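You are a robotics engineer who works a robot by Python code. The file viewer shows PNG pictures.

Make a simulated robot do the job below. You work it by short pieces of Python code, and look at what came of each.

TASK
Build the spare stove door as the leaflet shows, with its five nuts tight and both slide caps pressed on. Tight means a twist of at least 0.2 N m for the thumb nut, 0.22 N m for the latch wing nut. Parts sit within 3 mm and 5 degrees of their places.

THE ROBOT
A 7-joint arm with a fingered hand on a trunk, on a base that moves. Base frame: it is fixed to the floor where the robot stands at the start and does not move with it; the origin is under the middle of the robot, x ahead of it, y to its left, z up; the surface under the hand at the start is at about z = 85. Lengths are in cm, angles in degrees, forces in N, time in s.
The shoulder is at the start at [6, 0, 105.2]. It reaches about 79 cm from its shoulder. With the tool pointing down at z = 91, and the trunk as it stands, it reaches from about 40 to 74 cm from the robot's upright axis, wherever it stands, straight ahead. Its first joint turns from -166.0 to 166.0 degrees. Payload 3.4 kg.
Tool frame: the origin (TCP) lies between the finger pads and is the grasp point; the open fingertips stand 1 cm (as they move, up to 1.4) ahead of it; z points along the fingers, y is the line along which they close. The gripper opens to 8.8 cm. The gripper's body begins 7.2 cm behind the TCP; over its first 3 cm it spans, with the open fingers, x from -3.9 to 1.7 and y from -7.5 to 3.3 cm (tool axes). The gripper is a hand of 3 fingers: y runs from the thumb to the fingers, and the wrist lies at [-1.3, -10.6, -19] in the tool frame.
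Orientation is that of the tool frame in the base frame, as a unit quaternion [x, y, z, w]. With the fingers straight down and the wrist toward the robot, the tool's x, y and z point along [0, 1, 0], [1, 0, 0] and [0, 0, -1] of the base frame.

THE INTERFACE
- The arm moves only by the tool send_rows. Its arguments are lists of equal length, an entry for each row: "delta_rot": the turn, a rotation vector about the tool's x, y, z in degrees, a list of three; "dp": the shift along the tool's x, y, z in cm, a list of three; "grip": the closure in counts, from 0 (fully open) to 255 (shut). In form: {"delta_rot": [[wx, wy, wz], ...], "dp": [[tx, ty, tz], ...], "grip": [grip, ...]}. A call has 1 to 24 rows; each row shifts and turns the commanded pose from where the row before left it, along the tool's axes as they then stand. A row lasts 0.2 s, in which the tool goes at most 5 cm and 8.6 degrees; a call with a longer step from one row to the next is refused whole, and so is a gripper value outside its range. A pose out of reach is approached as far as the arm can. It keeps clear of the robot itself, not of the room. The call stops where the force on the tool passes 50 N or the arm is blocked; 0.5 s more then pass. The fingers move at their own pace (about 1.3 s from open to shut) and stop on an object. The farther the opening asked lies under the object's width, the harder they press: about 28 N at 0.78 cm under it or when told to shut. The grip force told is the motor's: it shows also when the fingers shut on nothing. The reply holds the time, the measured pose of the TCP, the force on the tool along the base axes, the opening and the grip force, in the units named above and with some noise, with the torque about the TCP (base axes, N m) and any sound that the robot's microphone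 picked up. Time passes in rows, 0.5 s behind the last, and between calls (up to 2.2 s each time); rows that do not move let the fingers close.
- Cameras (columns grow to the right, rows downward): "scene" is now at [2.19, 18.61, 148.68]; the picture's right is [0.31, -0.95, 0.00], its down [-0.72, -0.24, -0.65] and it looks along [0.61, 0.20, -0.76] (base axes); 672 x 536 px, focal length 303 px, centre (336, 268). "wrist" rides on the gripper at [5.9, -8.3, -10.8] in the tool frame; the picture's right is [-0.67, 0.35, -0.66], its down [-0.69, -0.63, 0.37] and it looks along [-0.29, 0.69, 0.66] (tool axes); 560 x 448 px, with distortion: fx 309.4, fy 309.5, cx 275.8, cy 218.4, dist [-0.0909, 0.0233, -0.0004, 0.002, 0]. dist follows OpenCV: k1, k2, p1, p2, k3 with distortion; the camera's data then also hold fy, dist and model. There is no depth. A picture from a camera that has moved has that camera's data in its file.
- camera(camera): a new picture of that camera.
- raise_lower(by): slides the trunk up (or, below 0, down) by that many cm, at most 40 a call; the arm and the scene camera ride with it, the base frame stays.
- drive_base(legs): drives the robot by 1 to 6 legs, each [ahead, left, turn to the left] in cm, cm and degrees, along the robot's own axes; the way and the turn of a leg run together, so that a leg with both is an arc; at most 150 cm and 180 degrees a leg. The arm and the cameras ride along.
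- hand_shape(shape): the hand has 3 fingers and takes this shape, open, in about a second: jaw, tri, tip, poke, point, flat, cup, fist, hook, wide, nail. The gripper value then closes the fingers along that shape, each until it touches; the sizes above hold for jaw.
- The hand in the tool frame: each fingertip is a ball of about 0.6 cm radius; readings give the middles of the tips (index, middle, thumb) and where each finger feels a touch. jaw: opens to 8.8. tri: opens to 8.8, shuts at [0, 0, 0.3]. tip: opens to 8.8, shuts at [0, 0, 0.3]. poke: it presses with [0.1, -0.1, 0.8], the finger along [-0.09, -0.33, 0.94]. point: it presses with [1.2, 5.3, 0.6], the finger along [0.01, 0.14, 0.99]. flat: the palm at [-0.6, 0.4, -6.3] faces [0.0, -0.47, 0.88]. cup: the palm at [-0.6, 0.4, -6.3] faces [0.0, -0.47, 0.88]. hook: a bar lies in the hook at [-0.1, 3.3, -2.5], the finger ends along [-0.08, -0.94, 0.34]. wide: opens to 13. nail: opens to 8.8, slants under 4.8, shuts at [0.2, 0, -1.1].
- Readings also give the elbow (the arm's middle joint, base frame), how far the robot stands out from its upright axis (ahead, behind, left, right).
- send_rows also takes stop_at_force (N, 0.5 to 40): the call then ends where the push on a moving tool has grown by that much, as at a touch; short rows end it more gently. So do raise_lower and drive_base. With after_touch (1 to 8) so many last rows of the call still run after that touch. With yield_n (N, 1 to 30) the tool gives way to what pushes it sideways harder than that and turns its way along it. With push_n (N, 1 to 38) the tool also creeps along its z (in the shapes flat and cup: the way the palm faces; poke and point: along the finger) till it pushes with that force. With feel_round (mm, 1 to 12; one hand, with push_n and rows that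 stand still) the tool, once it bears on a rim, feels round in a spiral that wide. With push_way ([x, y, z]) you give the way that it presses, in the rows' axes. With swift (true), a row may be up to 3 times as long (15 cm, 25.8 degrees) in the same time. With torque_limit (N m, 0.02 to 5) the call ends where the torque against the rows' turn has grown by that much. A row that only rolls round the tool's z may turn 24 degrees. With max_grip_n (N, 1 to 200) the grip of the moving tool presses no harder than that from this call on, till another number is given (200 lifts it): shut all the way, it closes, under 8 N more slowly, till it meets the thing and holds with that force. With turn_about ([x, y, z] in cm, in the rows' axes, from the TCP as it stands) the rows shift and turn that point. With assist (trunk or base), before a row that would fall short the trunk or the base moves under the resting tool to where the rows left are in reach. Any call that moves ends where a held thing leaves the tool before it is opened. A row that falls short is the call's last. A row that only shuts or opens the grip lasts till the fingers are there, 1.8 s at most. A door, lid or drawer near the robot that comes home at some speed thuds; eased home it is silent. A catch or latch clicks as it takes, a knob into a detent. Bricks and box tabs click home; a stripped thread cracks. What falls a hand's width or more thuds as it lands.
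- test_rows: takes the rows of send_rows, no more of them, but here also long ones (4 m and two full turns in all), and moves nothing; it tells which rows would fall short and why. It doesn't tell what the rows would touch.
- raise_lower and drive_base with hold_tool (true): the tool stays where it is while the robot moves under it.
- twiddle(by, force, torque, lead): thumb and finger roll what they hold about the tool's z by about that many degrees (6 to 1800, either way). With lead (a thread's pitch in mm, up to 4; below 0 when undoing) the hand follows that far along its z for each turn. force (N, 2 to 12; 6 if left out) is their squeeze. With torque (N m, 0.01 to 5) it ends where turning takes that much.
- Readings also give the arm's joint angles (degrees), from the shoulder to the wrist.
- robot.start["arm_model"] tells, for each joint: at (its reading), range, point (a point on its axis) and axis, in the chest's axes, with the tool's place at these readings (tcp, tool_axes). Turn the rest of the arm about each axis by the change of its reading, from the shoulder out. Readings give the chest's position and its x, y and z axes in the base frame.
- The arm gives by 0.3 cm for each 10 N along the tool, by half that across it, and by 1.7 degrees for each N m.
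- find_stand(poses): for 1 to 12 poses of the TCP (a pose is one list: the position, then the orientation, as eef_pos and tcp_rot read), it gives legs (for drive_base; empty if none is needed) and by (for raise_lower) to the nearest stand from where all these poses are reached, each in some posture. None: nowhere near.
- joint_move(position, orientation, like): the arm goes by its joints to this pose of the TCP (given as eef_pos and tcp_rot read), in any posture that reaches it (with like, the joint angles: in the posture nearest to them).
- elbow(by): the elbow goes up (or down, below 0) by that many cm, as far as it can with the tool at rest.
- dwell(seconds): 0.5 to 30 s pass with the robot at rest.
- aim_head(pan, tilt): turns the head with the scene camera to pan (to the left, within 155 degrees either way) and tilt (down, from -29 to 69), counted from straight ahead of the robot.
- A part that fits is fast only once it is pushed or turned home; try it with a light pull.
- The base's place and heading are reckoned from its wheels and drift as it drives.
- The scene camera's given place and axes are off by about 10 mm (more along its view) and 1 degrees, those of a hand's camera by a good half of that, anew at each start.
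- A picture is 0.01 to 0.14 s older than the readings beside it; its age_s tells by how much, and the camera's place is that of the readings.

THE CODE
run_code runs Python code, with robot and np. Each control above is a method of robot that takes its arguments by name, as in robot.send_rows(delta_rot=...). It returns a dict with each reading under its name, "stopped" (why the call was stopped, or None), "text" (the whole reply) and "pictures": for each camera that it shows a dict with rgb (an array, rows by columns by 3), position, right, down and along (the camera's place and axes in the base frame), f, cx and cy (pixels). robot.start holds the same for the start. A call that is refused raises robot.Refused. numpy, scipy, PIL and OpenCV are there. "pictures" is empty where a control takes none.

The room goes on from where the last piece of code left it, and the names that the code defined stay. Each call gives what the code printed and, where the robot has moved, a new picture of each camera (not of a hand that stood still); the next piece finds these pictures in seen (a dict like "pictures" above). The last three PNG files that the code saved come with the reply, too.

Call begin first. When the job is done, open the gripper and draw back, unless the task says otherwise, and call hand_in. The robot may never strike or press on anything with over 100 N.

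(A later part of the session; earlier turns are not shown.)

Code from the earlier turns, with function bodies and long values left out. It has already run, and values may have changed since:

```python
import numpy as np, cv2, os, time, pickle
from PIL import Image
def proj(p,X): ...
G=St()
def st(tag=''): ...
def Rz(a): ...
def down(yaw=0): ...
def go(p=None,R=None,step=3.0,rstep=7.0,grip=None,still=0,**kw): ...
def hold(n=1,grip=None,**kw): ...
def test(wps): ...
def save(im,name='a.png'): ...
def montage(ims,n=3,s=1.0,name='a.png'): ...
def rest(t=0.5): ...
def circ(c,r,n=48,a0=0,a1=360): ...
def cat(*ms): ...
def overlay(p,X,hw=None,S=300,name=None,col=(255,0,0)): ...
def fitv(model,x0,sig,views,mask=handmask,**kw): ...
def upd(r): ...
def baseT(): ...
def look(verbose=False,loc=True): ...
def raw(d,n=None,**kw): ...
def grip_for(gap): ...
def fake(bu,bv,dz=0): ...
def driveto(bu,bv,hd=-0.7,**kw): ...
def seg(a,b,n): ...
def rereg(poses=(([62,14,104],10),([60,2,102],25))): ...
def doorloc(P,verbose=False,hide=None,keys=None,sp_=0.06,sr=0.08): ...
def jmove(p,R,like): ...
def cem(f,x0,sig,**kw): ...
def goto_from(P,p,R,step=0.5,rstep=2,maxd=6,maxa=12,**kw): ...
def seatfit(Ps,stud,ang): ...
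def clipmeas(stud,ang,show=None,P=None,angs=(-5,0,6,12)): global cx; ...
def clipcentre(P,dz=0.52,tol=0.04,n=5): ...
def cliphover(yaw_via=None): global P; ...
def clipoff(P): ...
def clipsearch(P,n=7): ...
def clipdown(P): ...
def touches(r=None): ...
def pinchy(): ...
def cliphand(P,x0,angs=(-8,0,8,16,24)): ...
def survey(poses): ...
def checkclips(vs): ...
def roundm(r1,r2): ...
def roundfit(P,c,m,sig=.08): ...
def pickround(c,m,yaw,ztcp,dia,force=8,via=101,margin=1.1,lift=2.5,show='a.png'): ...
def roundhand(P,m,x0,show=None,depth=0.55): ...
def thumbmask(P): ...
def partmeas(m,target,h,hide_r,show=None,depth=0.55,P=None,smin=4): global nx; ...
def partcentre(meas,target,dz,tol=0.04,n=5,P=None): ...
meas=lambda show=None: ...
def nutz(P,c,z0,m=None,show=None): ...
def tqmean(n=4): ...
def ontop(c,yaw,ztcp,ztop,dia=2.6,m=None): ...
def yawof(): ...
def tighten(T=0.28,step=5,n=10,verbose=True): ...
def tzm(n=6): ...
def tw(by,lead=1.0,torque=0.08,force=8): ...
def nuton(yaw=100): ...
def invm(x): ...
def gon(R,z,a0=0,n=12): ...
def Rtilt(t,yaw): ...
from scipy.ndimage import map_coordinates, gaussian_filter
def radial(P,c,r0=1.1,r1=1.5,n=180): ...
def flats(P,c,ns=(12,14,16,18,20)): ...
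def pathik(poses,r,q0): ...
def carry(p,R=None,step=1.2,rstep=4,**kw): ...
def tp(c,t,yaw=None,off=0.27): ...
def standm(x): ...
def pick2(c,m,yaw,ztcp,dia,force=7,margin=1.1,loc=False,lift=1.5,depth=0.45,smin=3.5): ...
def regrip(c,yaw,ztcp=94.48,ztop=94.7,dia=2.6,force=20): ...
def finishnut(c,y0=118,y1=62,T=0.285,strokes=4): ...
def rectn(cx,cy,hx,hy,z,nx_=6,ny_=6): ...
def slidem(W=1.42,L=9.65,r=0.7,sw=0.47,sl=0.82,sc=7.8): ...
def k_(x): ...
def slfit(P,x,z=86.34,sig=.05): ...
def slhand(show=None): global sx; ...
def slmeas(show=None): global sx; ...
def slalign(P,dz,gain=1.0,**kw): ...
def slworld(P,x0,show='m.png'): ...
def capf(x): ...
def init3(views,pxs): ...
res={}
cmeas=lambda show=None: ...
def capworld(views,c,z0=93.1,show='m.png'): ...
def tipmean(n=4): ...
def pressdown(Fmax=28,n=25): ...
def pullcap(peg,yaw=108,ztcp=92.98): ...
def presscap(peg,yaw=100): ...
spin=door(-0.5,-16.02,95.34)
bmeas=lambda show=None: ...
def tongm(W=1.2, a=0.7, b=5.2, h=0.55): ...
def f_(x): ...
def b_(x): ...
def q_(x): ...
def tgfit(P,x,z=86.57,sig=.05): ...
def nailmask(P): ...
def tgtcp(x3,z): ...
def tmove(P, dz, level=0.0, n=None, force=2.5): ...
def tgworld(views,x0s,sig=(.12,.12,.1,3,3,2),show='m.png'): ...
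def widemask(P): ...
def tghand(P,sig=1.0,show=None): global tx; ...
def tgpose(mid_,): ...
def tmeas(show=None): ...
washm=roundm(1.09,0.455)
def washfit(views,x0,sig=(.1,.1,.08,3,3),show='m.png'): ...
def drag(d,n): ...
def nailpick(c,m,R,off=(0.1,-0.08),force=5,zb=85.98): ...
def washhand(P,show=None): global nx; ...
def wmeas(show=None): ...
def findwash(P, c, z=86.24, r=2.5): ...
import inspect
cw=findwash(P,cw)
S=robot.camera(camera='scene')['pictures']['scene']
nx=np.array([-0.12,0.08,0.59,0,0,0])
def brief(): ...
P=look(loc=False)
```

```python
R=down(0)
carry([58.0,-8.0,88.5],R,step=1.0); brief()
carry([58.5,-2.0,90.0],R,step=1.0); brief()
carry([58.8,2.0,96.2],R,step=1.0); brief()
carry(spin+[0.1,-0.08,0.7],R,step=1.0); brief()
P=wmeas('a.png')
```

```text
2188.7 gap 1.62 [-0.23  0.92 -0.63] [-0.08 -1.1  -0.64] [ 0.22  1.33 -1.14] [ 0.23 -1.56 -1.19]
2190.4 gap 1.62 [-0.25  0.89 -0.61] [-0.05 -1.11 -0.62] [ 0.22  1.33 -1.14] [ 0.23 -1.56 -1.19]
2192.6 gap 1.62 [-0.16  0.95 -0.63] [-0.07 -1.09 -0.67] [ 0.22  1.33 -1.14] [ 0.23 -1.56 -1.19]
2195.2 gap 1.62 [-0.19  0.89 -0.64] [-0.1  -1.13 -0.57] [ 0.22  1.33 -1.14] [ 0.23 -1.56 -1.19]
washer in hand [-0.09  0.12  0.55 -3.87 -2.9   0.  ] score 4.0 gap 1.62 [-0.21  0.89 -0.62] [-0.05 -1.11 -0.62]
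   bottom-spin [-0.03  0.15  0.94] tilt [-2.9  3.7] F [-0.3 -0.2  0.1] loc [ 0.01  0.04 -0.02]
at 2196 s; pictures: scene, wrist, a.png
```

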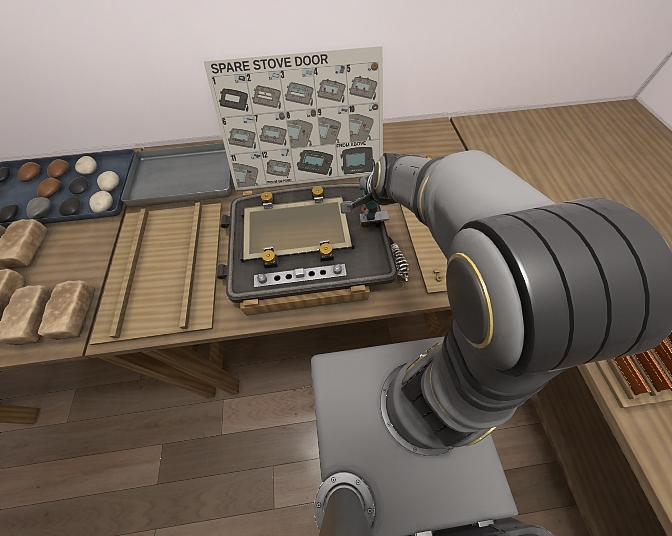

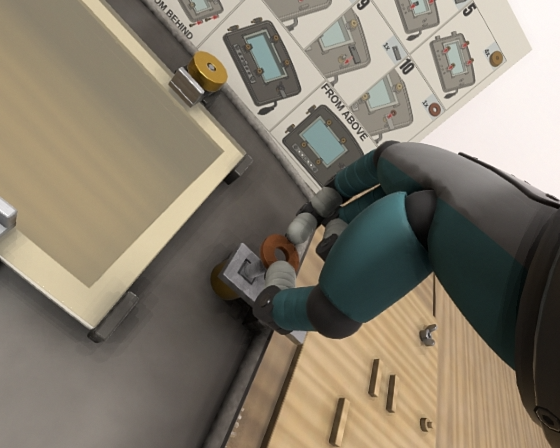

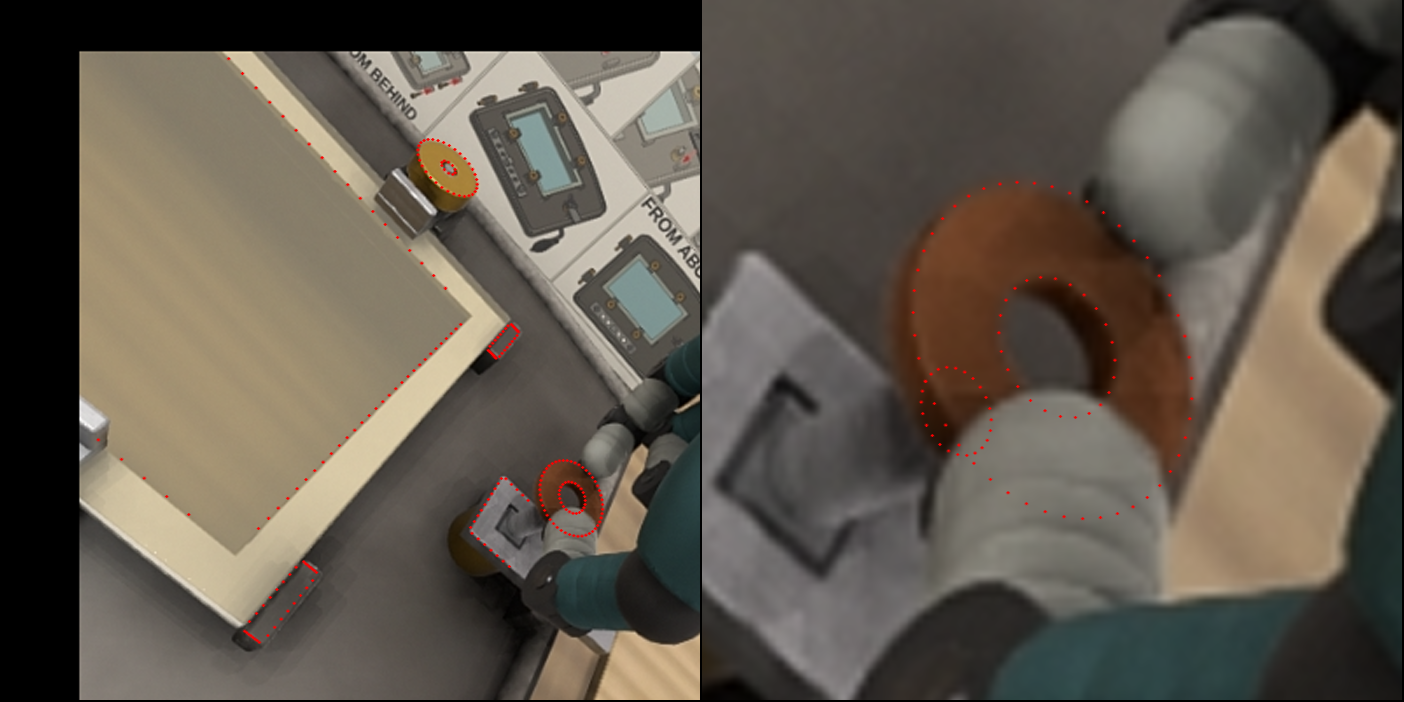

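```python
P=partcentre(wmeas,spin,0.2,tol=0.05,n=3,P=P)
P=wmeas('a.png')
```

```text
washer in hand [-0.09  0.12  0.56 -5.75 -1.6   0.  ] score 4.2 gap 1.62 [-0.26  0.89 -0.64] [-0.08 -1.1  -0.61]
   bottom-spin [-0.1  -0.03  0.36] tilt [-1.5  5.5] F [-0.   0.1 -0.3] loc [-0.02  0.06  0.06]
washer in hand [-0.11  0.12  0.57 -5.56 -1.25  0.  ] score 4.1 gap 1.61 [-0.13  0.93 -0.56] [-0.14 -1.13 -0.54]
   bottom-spin [ 0.1  -0.01  0.17] tilt [-1.3  5.3] F [0.1 0.2 0.2] loc [0.03 0.03 0.02]
washer in hand [-0.12  0.13  0.59 -5.52 -1.1   0.  ] score 4.2 gap 1.61 [-0.23  0.86 -0.54] [-0.1  -1.1  -0.64]
   bottom-spin [-0.1   0.08  0.22] tilt [-1.   5.3] F [ 0.5  0.1 -0. ] loc [-0.02  0.06  0.08]
washer in hand [-0.12  0.13  0.59 -5.54 -0.82  0.  ] score 4.1 gap 1.61 [-0.17  0.88 -0.6 ] [-0.08 -1.12 -0.6 ]
   bottom-spin [-0.09  0.08  0.22] tilt [-0.8  5.3] F [-0.1  0.1 -0.3] loc [-0.01  0.06  0.08]
at 2200 s; pictures: scene, wrist, a.png
```

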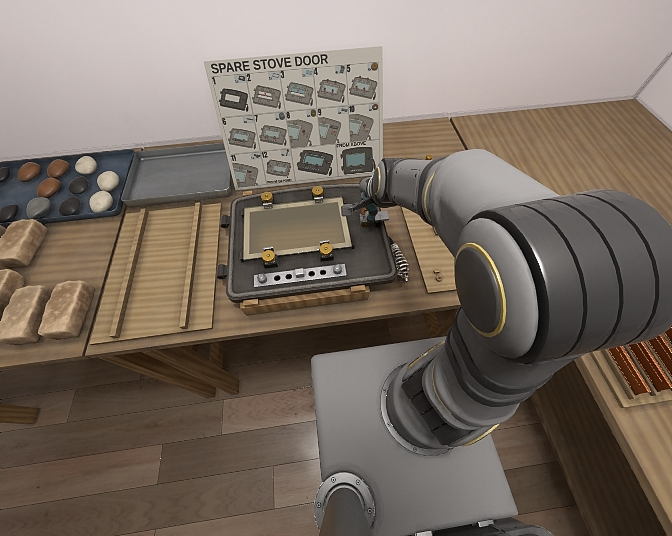

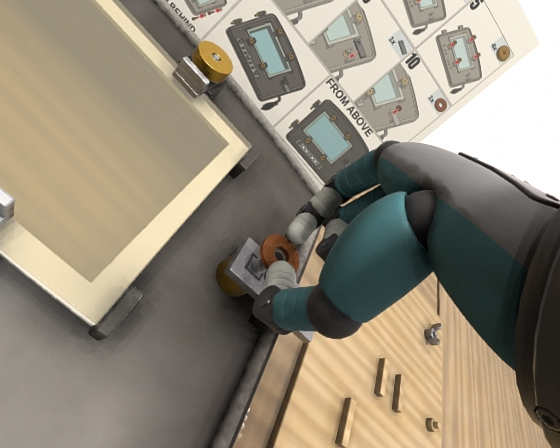

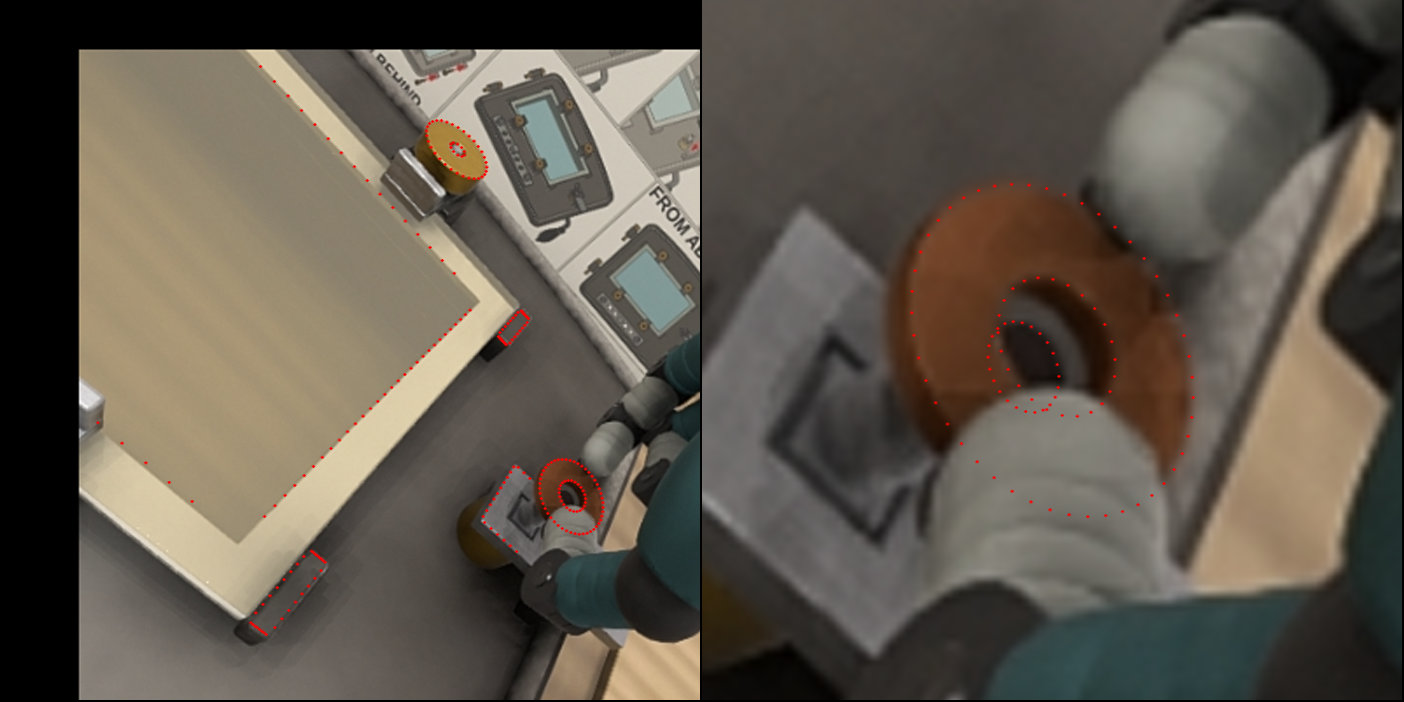

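```python
raw([0.045,-0.05,-0.2],n=2,stop_at_force=2); st()
raw([0,0,-0.5],n=4,stop_at_force=2); st()
P=wmeas('a.png')
```

```text
p [59.04 11.81 94.93] yaw 0.0 tilt 0.2 F [0.4 0.2 0.4] T [-0.01 -0.01 -0.04] gap 1.59 gf 3.1 stop: None touch: [[0.02, 0.88, -0.56], -, [-0.11, -1.19, -0.66]]
 p [59.09 11.74 94.45] yaw 0.0 tilt 0.3 F [ 0.3 -0.2  1.3] T [ 0.01  0.02 -0.02] gap 0.49 gf 0.7 stop: stopped in row 4: the held thing left the tool; the commanded pose is now the measured one touch: [[0.18, 0.27, -0.78], -, [0.12, -0.5, -0.85]] | stopped in row 4: the held thing left the tool; the commanded pose is now the measured one
washer in hand [-0.12  0.09  0.52 -9.02  3.71  0.  ] score 3.3 gap 0.36 [ 0.13  0.29 -0.73] [ 0.21 -0.5  -0.84]
   bottom-spin [-0.   -0.13 -0.58] tilt [3.6 8.8] F [0.8 0.1 2.1] loc [ 0.03  0.1  -0.02]
at 2203 s; pictures: scene, wrist, a.png
```

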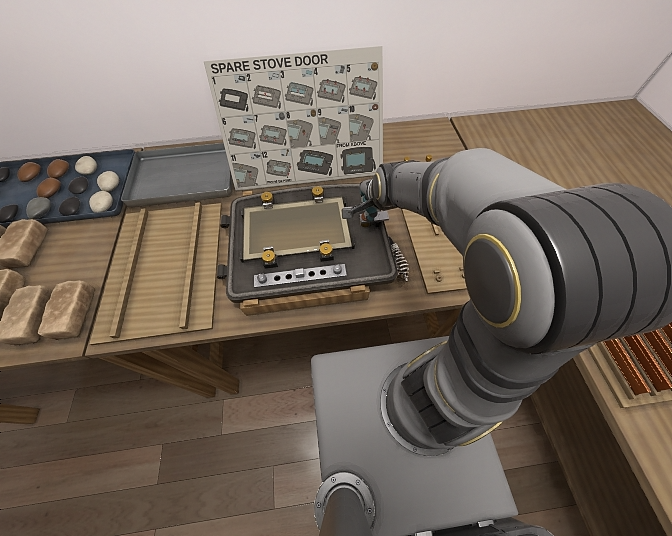

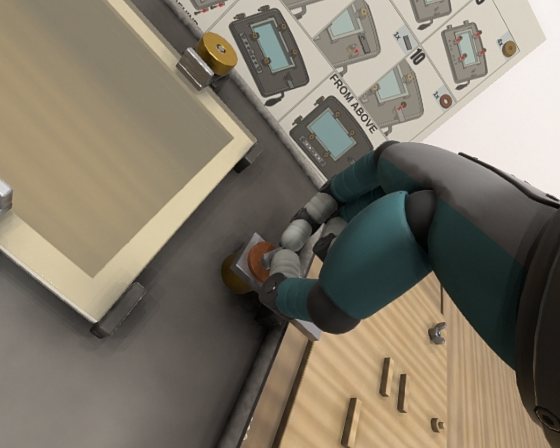

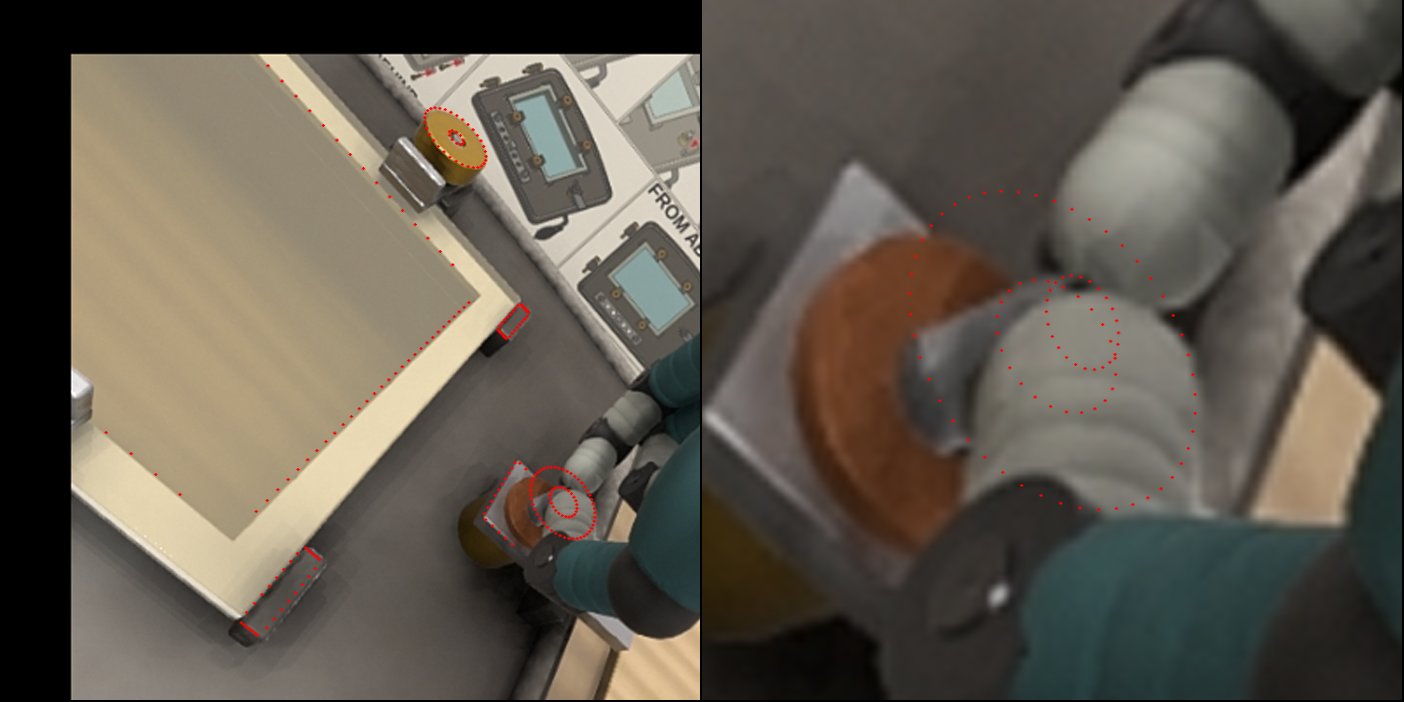

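```python
hold(2,grip=grip_for(3.2)); st()
raw([0,0,3.0],n=3,stop_at_force=4); st()
go(spin+[0,-2.5,3.0],down(0),step=1.5); rest(); P=look(loc=False); P['mask']=nailmask(P); doorloc(P,hide=circ(spin+[0,0,-1.5],1.3)[0])
cW,s=roundfit(P,np.r_[spin[:2],93.83],washm,.05); print(cW,cW-spin,s)
Xw=np.vstack([circ(np.r_[spin[:2],93.83],1.1,40)[0],circ(np.r_[spin[:2],93.58],1.1,40)[0],circ(spin,0.3,20)[0]])
overlay(P,Xw,S=800,hw=45).save('a.png') if hasattr(overlay(P,Xw,S=800,hw=45),'save') else save(overlay(P,Xw,S=800,hw=45),'a.png')
```

```text
p [58.91 11.91 94.45] yaw 0.0 tilt 0.2 F [ 0.3 -0.7 -0.3] T [-0.02 -0.02  0.04] gap 3.25 gf 0.1 stop: None mean force: [0.44, 0.27, 0.84]
 p [58.83 11.79 97.38] yaw 0.0 tilt 0.2 F [-0.4 -0.2  0.3] T [ 0.    0.01 -0.02] gap 3.25 gf 0.1 stop: None 
[59.037 11.925 93.83 ] [ 0.082 -0.095 -1.51 ] 4.816047773277502
at 2208 s; pictures: scene, wrist, a.png
```

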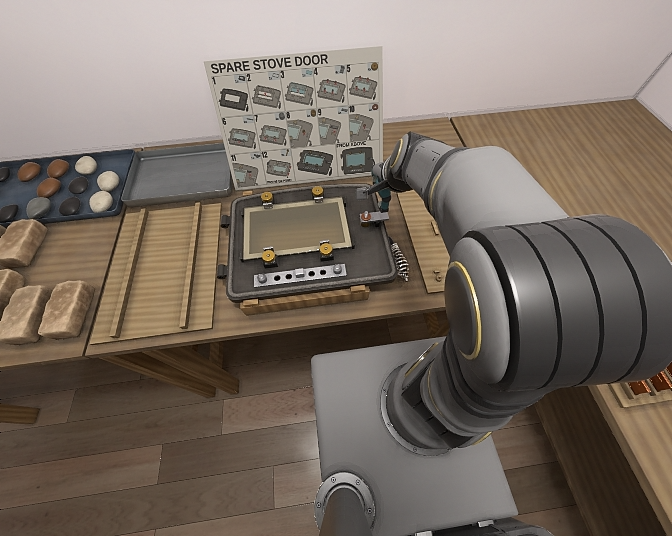

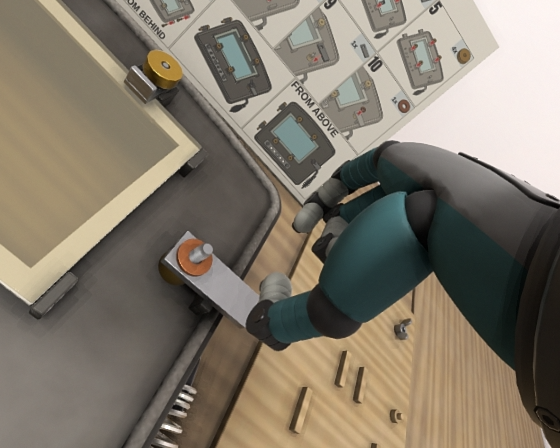

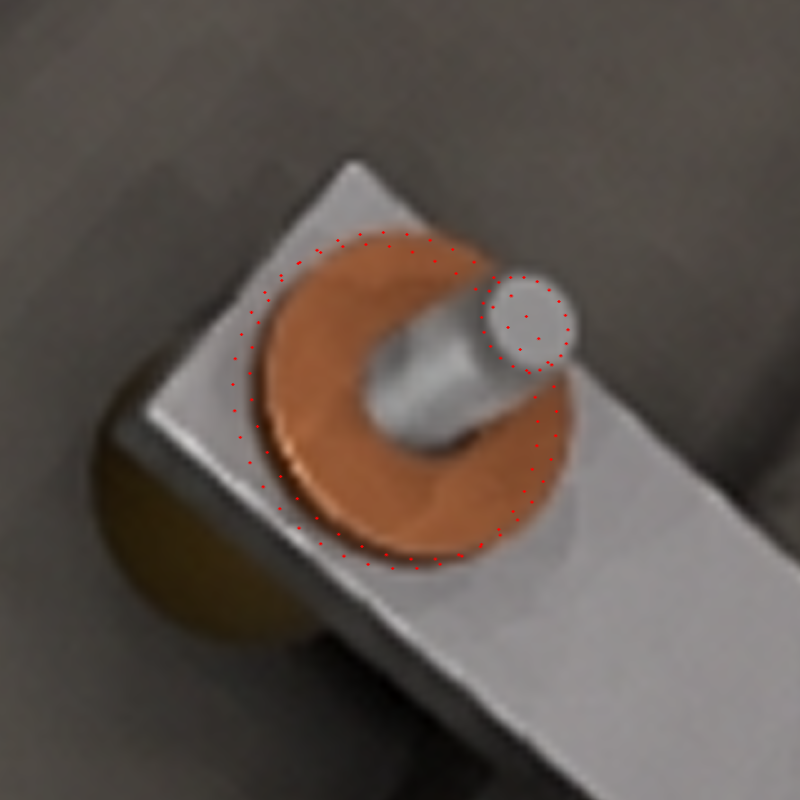

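```python
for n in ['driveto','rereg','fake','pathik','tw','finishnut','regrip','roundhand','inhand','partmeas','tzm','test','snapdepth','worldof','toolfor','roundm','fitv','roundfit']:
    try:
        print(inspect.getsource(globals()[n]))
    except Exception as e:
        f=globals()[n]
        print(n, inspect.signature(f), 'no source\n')
print(baseT(), res['wing'], res['pin1'], res['pin2'])
```

```text
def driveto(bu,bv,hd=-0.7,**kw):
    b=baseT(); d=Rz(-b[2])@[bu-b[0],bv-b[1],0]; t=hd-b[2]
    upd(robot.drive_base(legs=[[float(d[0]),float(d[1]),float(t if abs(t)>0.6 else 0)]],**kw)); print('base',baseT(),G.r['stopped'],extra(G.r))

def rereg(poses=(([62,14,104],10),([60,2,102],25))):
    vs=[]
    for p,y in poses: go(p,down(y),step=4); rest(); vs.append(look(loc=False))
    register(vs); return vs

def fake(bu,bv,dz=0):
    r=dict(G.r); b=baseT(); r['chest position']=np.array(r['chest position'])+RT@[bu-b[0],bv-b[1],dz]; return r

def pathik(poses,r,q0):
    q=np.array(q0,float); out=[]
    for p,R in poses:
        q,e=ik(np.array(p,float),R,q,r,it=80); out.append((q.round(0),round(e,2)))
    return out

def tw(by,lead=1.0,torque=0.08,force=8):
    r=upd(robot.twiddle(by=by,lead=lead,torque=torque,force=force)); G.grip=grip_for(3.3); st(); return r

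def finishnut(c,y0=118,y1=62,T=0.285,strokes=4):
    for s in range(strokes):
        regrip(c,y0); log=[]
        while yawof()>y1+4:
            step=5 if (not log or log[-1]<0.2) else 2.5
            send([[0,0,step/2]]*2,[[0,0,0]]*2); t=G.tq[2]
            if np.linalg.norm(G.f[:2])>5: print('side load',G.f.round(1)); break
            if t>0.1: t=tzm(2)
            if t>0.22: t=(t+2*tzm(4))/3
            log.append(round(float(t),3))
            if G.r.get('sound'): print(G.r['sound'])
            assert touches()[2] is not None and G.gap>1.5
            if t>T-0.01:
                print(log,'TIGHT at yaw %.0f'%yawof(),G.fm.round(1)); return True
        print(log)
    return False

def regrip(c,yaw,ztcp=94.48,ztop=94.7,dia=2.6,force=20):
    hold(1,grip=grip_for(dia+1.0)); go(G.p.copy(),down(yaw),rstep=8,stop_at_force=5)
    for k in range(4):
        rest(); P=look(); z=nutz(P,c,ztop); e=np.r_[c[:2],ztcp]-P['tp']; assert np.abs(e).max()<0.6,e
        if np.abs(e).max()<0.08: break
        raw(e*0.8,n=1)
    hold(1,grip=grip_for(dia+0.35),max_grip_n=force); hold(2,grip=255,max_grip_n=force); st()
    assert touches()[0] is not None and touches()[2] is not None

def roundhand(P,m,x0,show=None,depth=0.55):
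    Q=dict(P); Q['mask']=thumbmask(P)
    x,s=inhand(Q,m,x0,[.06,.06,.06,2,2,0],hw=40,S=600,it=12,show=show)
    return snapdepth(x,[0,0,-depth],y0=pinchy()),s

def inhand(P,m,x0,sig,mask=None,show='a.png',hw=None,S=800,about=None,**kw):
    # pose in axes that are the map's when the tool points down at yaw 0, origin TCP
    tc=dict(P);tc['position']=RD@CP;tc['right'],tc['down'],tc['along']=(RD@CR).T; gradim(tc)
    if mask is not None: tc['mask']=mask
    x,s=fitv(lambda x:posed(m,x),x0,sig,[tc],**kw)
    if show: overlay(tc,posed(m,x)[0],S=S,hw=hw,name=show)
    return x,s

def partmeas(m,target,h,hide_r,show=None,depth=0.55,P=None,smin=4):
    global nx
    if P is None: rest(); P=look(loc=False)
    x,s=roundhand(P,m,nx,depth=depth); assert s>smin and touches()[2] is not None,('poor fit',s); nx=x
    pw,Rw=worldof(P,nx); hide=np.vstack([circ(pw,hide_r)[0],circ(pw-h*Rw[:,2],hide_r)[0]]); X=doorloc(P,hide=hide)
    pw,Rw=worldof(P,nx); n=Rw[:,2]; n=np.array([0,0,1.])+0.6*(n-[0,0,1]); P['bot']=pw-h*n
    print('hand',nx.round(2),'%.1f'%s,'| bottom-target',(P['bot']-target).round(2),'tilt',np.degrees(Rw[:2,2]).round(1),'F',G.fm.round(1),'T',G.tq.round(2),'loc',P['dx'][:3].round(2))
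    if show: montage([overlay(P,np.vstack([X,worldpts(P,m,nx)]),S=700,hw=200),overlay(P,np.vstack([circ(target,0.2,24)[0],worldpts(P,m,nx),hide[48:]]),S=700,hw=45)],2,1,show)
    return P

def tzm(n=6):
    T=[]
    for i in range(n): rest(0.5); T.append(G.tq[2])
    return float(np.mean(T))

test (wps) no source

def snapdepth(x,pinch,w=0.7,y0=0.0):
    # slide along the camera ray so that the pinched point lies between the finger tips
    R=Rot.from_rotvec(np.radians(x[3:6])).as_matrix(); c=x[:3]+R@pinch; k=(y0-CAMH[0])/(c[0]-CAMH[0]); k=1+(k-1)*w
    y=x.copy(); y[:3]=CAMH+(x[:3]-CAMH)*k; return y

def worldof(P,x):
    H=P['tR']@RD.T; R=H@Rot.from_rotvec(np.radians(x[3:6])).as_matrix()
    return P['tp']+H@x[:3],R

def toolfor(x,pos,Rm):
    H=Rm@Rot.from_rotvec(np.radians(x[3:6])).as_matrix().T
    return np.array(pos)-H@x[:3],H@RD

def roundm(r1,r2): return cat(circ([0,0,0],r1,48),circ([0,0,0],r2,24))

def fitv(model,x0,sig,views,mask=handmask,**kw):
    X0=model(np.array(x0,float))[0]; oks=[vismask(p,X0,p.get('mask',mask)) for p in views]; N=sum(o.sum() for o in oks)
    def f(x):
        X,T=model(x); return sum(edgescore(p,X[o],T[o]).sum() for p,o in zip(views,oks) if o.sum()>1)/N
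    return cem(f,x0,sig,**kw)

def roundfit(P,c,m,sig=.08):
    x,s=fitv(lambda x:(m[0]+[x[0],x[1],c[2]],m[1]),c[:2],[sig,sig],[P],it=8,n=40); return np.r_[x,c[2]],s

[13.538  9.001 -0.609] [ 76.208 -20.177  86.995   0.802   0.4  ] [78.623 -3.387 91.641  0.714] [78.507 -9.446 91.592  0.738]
at 2208 s; pictures: none, as the robot has not moved
```

```python
print(G.q, [ (j['range']) for j in robot.start['arm_model']['joints']] if 'joints' in robot.start['arm_model'] else robot.start['arm_model'])
wc=np.array(res['wing'][:3])
for bu,bv,dz in [(16.5,7,0),(16.5,7,-5),(16.5,0,0),(16.5,-8,0),(16.5,-8,-6),(16.5,-15,0)]:
    r=fake(bu,bv,dz)
    for yaw in (-100,-45,-10,30,55,80):
        o=pathik([([66,-10,98],down(yaw*0.5)),([72,-17,95],down(yaw)),([wc[0],wc[1],92],down(yaw)),([wc[0],wc[1],87],down(yaw))],r,G.q)
        print(bu,bv,dz,yaw,o[-2][1],o[-1])
```

```text
[ 56.1  -8.6  51.8 127.9  23.9  21.9 -22.4] {'at': [-6.09, -9.41, -3.14, 89.08, -2.47, 63.37, 3.19], 'range': [[-164.0, 164.0], [-84.0, 118.0], [-147.0, 147.0], [2.0, 147.0], [-164.0, 164.0], [-115.0, 115.0], [-172.0, 172.0]], 'point': [[6.05, -0.05, -15.32], [6.06, -0.06, 0.03], [4.79, -0.2, 7.74], [5.21, -0.36, 26.28], [14.37, 0.07, 31.42], [35.13, 1.12, 35.2], [39.34, 1.13, 29.61]], 'axis': [[-0.0005, 0.0006, -1.0], [-0.1061, 0.9943, 0.0006], [-0.1621, -0.0179, 0.9866], [-0.0522, 0.9986, 0.0096], [0.9827, 0.0496, 0.1787], [-0.0445, 0.9985, -0.0328], [0.6014, 0.0005, -0.799]], 'slides': [False, False, False, False, False, False, False], 'tcp': [45.71, 2.4, 16.21], 'tool_axes': [[-0.0001, 1.0, 0.0006], [1.0, 0.0001, -0.0006], [-0.0006, 0.0006, -1.0]]}
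16.5 7 0 -100 11.66 (array([164., -84.,  98.,  42.,  46.,  73.,  70.]), np.float64(11.36))
16.5 7 0 -45 0.01 (array([ 33.,  50.,  14.,  74., -47.,  29.,  53.]), np.float64(0.01))
16.5 7 0 -10 0.01 (array([ 46.,  53.,  24.,  70.,  -7.,  25., -22.]), np.float64(0.01))
16.5 7 0 30 0.01 (array([ 46.,  72.,  29.,  36.,   7.,  61., -73.]), np.float64(0.01))
16.5 7 0 55 2.68 (array([ 41.,  81.,  30.,  17.,   7.,  80., -93.]), np.float64(2.49))
16.5 7 0 80 5.7 (array([  38.,   84.,   31.,    9.,    3.,   92., -112.]), np.float64(5.48))
16.5 7 -5 -100 13.37 (array([164., -83.,  90.,  40.,  52.,  79.,  66.]), np.float64(11.64))
16.5 7 -5 -45 0.01 (array([ 39.,  46.,  24.,  72., -50.,  37.,  51.]), np.float64(0.01))
16.5 7 -5 -10 0.01 (array([ 47.,  49.,  27.,  69.,  -8.,  32., -20.]), np.float64(0.01))
16.5 7 -5 30 0.02 (array([ 45.,  69.,  29.,  32.,   8.,  67., -70.]), np.float64(0.01))
16.5 7 -5 55 3.16 (array([ 42.,  76.,  30.,  18.,   7.,  83., -90.]), np.float64(2.68))
16.5 7 -5 80 6.16 (array([  37.,   81.,   31.,    7.,    4.,   96., -110.]), np.float64(5.66))
16.5 0 0 -100 2.08 (array([164., -83., 102.,  47.,  42.,  74.,  75.]), np.float64(0.95))
16.5 0 0 -45 0.01 (array([ 36.,  47.,  28.,  83., -68.,  36.,  74.]), np.float64(0.01))
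16.5 0 0 -10 0.01 (array([ 43.,  46.,  26.,  83., -20.,  19.,  -3.]), np.float64(0.01))
16.5 0 0 30 0.0 (array([ 48.,  60.,  33.,  62.,   7.,  46., -69.]), np.float64(0.01))
16.5 0 0 55 0.02 (array([ 39.,  77.,  33.,  27.,   5.,  76., -88.]), np.float64(0.01))
16.5 0 0 80 3.05 (array([  33.,   85.,   33.,    9.,    2.,   94., -107.]), np.float64(2.84))
16.5 -8 0 -100 0.01 (array([155., -78., 111.,  52.,  30.,  75.,  84.]), np.float64(0.01))
16.5 -8 0 -45 0.01 (array([154., -51., 133.,  89.,  22.,  24.,  28.]), np.float64(0.01))
16.5 -8 0 -10 0.01 (array([ 37.,  42.,  29.,  92., -46.,  17.,  29.]), np.float64(0.0))
16.5 -8 0 30 0.01 (array([ 47.,  53.,  38.,  77.,   2.,  34., -59.]), np.float64(0.01))
16.5 -8 0 55 0.0 (array([ 42.,  63.,  37.,  58.,   5.,  58., -83.]), np.float64(0.01))
16.5 -8 0 80 0.49 (array([  27.,   83.,   36.,   14.,    1.,   92., -101.]), np.float64(0.29))
16.5 -8 -6 -100 0.01 (array([156., -73., 108.,  50.,  29.,  81.,  81.]), np.float64(0.01))
16.5 -8 -6 -45 0.01 (array([150., -46., 127.,  87.,  23.,  32.,  25.]), np.float64(0.01))
16.5 -8 -6 -10 0.0 (array([ 44.,  37.,  39.,  90., -41.,  26.,  23.]), np.float64(0.02))
16.5 -8 -6 30 0.01 (array([ 46.,  46.,  37.,  76.,   5.,  41., -57.]), np.float64(0.01))
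16.5 -8 -6 55 0.01 (array([ 41.,  57.,  36.,  55.,   7.,  64., -80.]), np.float64(0.01))
16.5 -8 -6 80 1.13 (array([ 27.,  77.,  35.,  14.,   3.,  96., -97.]), np.float64(0.57))
16.5 -15 0 -100 0.0 (array([148., -79., 108.,  51.,  33.,  80.,  89.]), np.float64(0.01))
16.5 -15 0 -45 0.0 (array([140., -54., 126.,  90.,  26.,  28.,  34.]), np.float64(0.01))
16.5 -15 0 -10 0.01 (array([ 37.,  43.,  40.,  96., -73.,  24.,  58.]), np.float64(0.01))
16.5 -15 0 30 0.0 (array([ 45.,  52.,  45.,  86., -12.,  27., -42.]), np.float64(0.01))
16.5 -15 0 55 0.01 (array([ 41.,  59.,  43.,  70.,   0.,  49., -75.]), np.float64(0.01))
16.5 -15 0 80 0.01 (array([ 32.,  70.,  41.,  44.,  -1.,  75., -95.]), np.float64(0.02))
at 2208 s; pictures: none, as the robot has not moved
```

```python
go([58,8,104],down(0),step=3)
upd(robot.hand_shape(shape='tip')); G.grip=0; hold(6,grip=grip_for(4.0))
driveto(16.5,7.5,stop_at_force=10)
rereg()
Wv=survey([([72,-14,98],0),([75.5,-21.5,92.5],-45),([76.5,-22,92],-10),([75.5,-21.5,92.5],25)])
montage([overlay(P,circ(wc,0.8,16)[0],S=600,hw=45) for P in Wv],2,2,'a.png')
```

```text
base [16.688  8.012 -0.809] None 
register [-0.047  0.059  0.039 -0.038] n [285, 253] median px 0.19
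at 2226 s; pictures: scene, wrist
```

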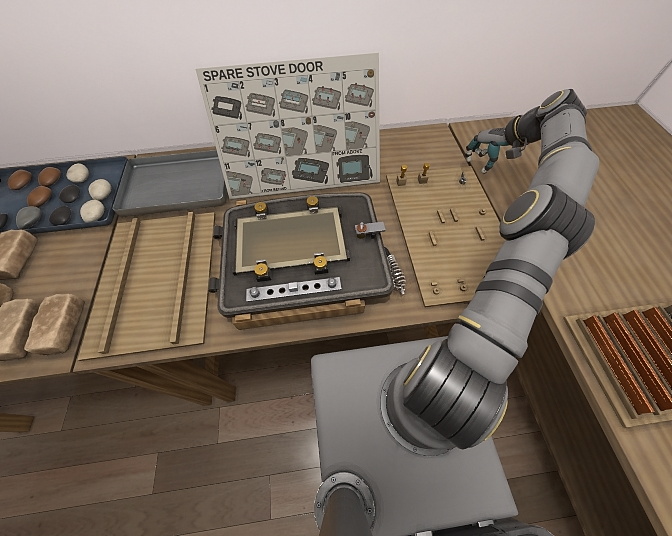

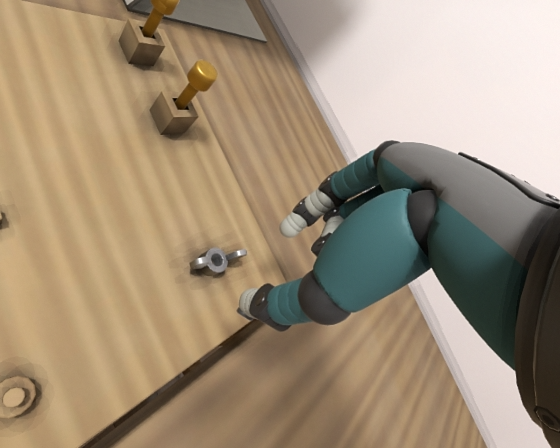

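```python
montage([overlay(P,circ(wc,0.8,16)[0],S=700,hw=40) for P in Wv],2,1,'a.png')
for P in Wv: print(P['tp'], P.get('dx'))
```

```text
[ 72.12  -13.998  98.085] [ 0.039  0.034  0.015  0.033 -0.032  0.028]
[ 75.658 -21.455  92.835] [-0.004  0.038 -0.009  0.041  0.008  0.006]
[ 76.213 -21.949  91.866] [-0.015  0.029  0.032  0.008 -0.013 -0.024]
[ 75.511 -21.465  92.531] [-0.022 -0.031 -0.02  -0.012 -0.001 -0.021]
at 2226 s; pictures: a.png
```

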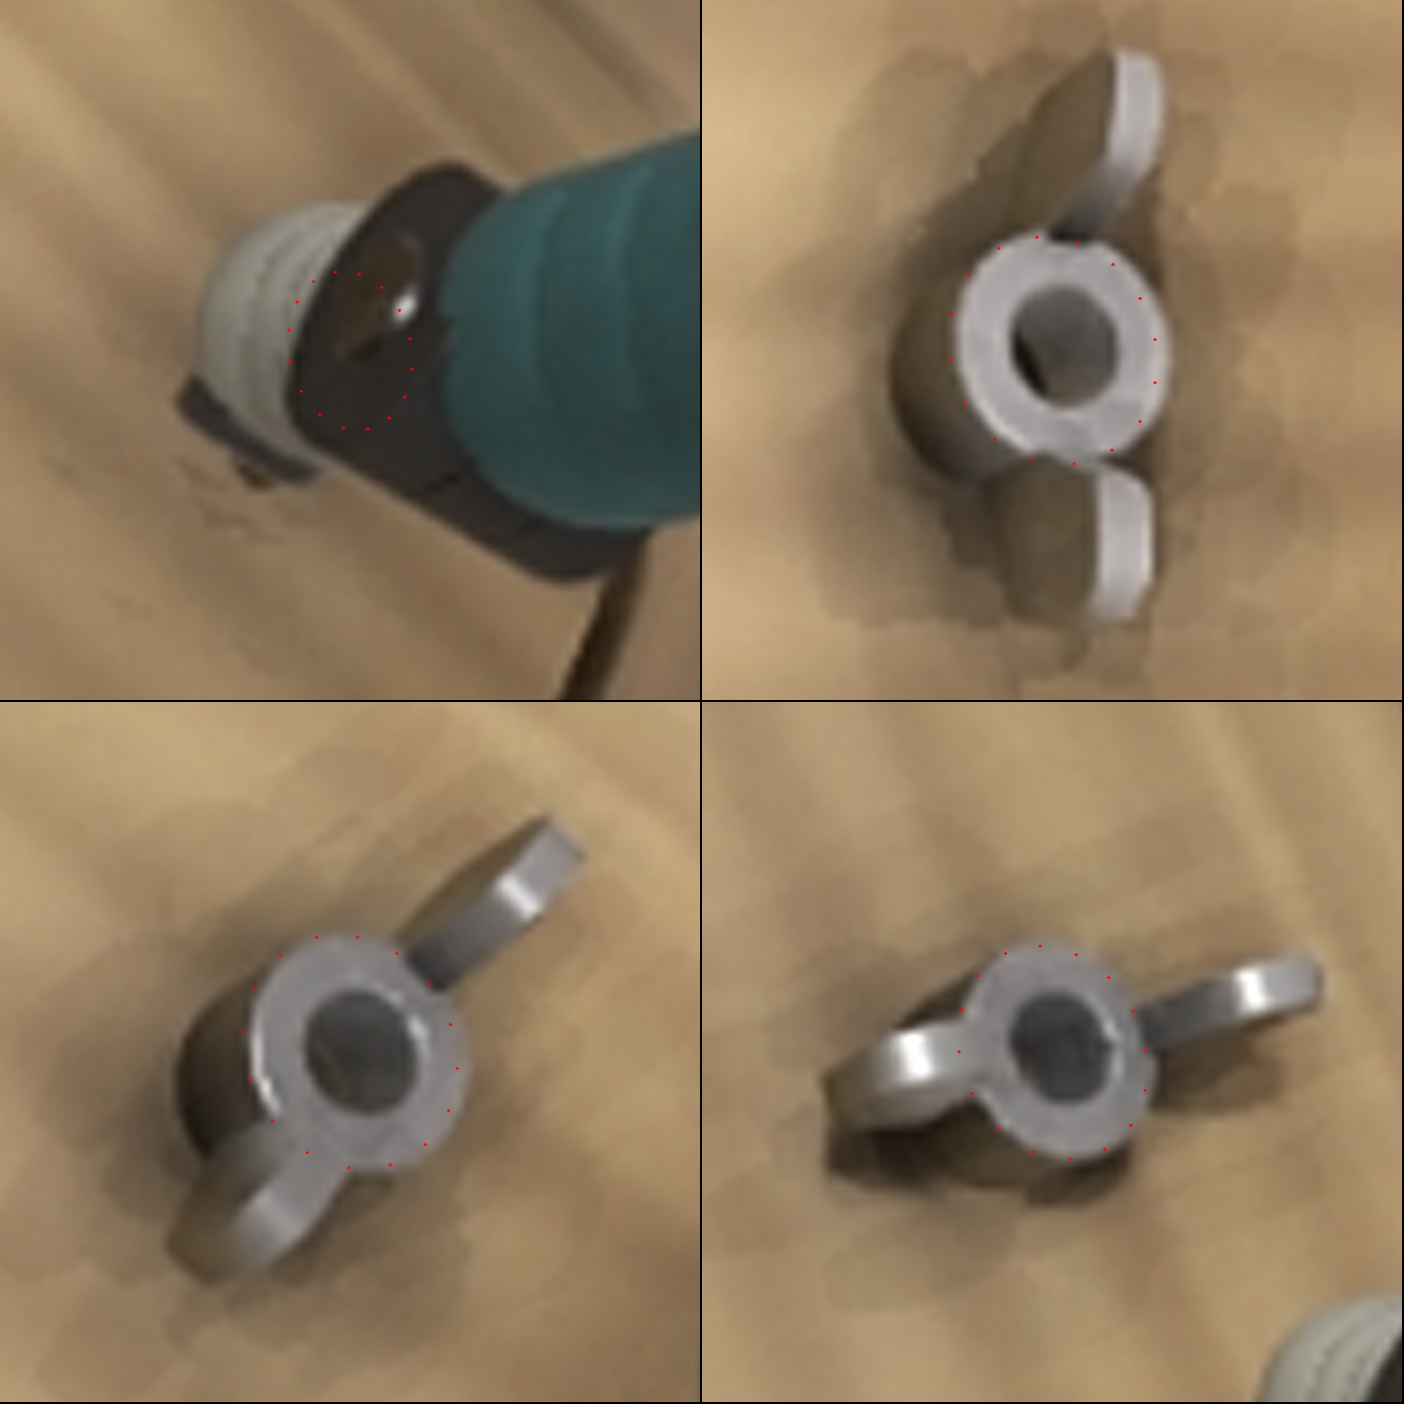

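```python
hubm=roundm(0.8,0.4)
x,s=fitv(lambda x:(hubm[0]+x[:3],hubm[1]),wc,[.05,.05,.05],Wv[1:],it=12,n=60); print(x,s); wc=x.copy()
def planeview(P,o,a,b,ha,hb,s=120):
    A,B=np.meshgrid(np.arange(-ha,ha,1/s),np.arange(hb,-hb,-1/s)); X=o+A.reshape(-1,1)*a+B.reshape(-1,1)*b; px=proj(P,X)
    im=np.stack([map_coordinates(P['rgb'][...,k].astype(float),[px[:,1],px[:,0]],order=3) for k in range(3)],-1).reshape(A.shape+(3,)).clip(0,255).astype(np.uint8)
    im=im.copy()
    for k in np.arange(-int(ha*2),int(ha*2)+1)/2:
        c=int((k+ha)*s); 
        if 0<=c<im.shape[1]: im[::4,c]=[255,0,0] if k==0 else [0,0,255]
    for k in np.arange(-int(hb*2),int(hb*2)+1)/2:
        c=int((hb-k)*s)
        if 0<=c<im.shape[0]: im[c,::4]=[255,0,0] if k==0 else [0,0,255]
    return im
ims=[planeview(P,wc+[0,0,0.75],np.array([1,0,0.]),np.array([0,1,0.]),2.6,1.6) for P in Wv[1:]]
az=-10; a=Rz(az)@[1,0,0]; nrm=Rz(az)@[0,1,0]
ims2=[planeview(P,wc+0.17*nrm,a,np.array([0,0,1.]),2.6,1.6) for P in Wv[1:]]
Image.fromarray(np.vstack([np.hstack(ims),np.hstack(ims2)])).save('a.png')
```

```text
[ 76.188 -20.194  87.074] 6.043761140808461
at 2226 s; pictures: a.png
```

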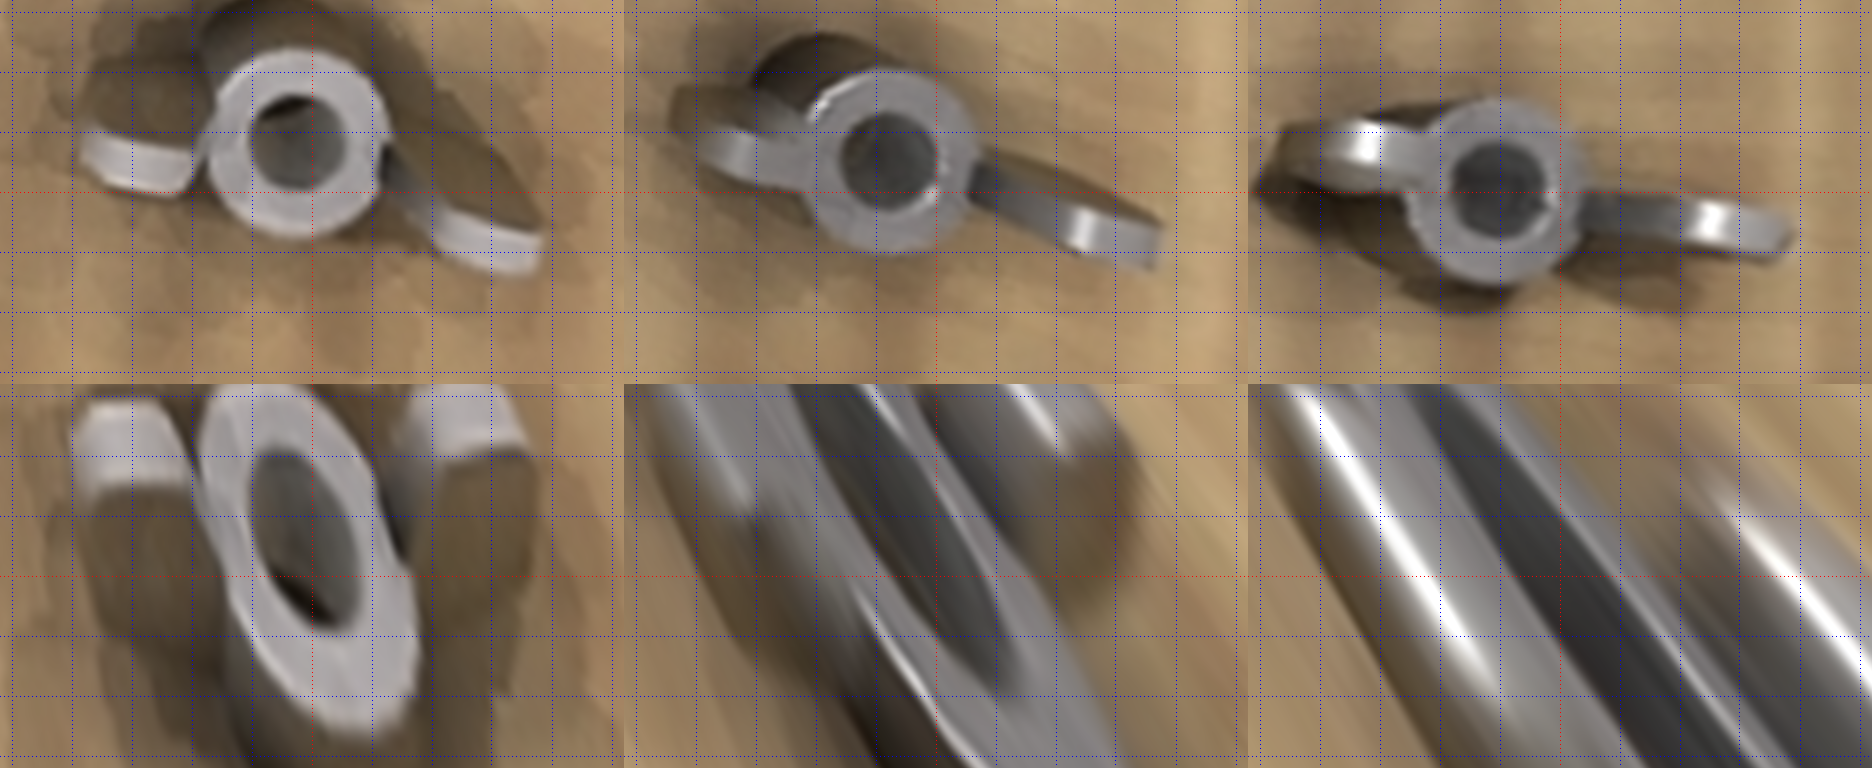

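```python
def wingmodel(az,h=0.88,t=0.37,ri=1.12,ro=1.92):
    L=[circ([0,0,0],0.8,48),circ([0,0,0],0.4,24)]; Rw=Rz(az)
    for sg in (1,-1):
        for n in (t/2,-t/2):
            L.append(seg(Rw@[sg*(ri+0.15),n,h],Rw@[sg*(ro-0.2),n,h],6))
            L.append(seg(Rw@[sg*(0.8+(ri-0.8)*0.25),n,h*0.25],Rw@[sg*(0.8+(ri-0.8)*0.8),n,h*0.8],5))
    return cat(*L)
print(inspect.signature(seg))
def f(x):
    m=wingmodel(*x[:4]); return (m[0][72:]+wc,m[1][72:])
xw,s=fitv(f,[-10,0.88,0.37,1.12],[2,.08,.04,.08],Wv[1:],it=14,n=60); print(xw,s)
montage([overlay(P,wingmodel(*xw)[0]+wc,S=600,hw=40) for P in Wv[1:]],3,1,'a.png')
for yaw in (-55,-70,-85,-100):
    print(yaw); print(test([([wc[0],wc[1],94],down(-20)),([wc[0],wc[1],93],down(yaw)),([wc[0],wc[1],87],down(yaw))]))
```

```text
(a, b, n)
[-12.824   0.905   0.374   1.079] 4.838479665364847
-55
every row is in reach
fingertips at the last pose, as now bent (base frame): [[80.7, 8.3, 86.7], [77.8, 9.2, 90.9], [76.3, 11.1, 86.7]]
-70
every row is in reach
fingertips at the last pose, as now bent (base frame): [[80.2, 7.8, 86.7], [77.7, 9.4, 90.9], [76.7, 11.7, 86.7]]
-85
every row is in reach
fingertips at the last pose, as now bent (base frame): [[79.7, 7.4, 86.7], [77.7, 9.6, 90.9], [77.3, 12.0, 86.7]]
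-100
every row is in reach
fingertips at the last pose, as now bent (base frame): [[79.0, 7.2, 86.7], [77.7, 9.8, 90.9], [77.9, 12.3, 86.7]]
at 2226 s; pictures: scene, wrist, a.png
```

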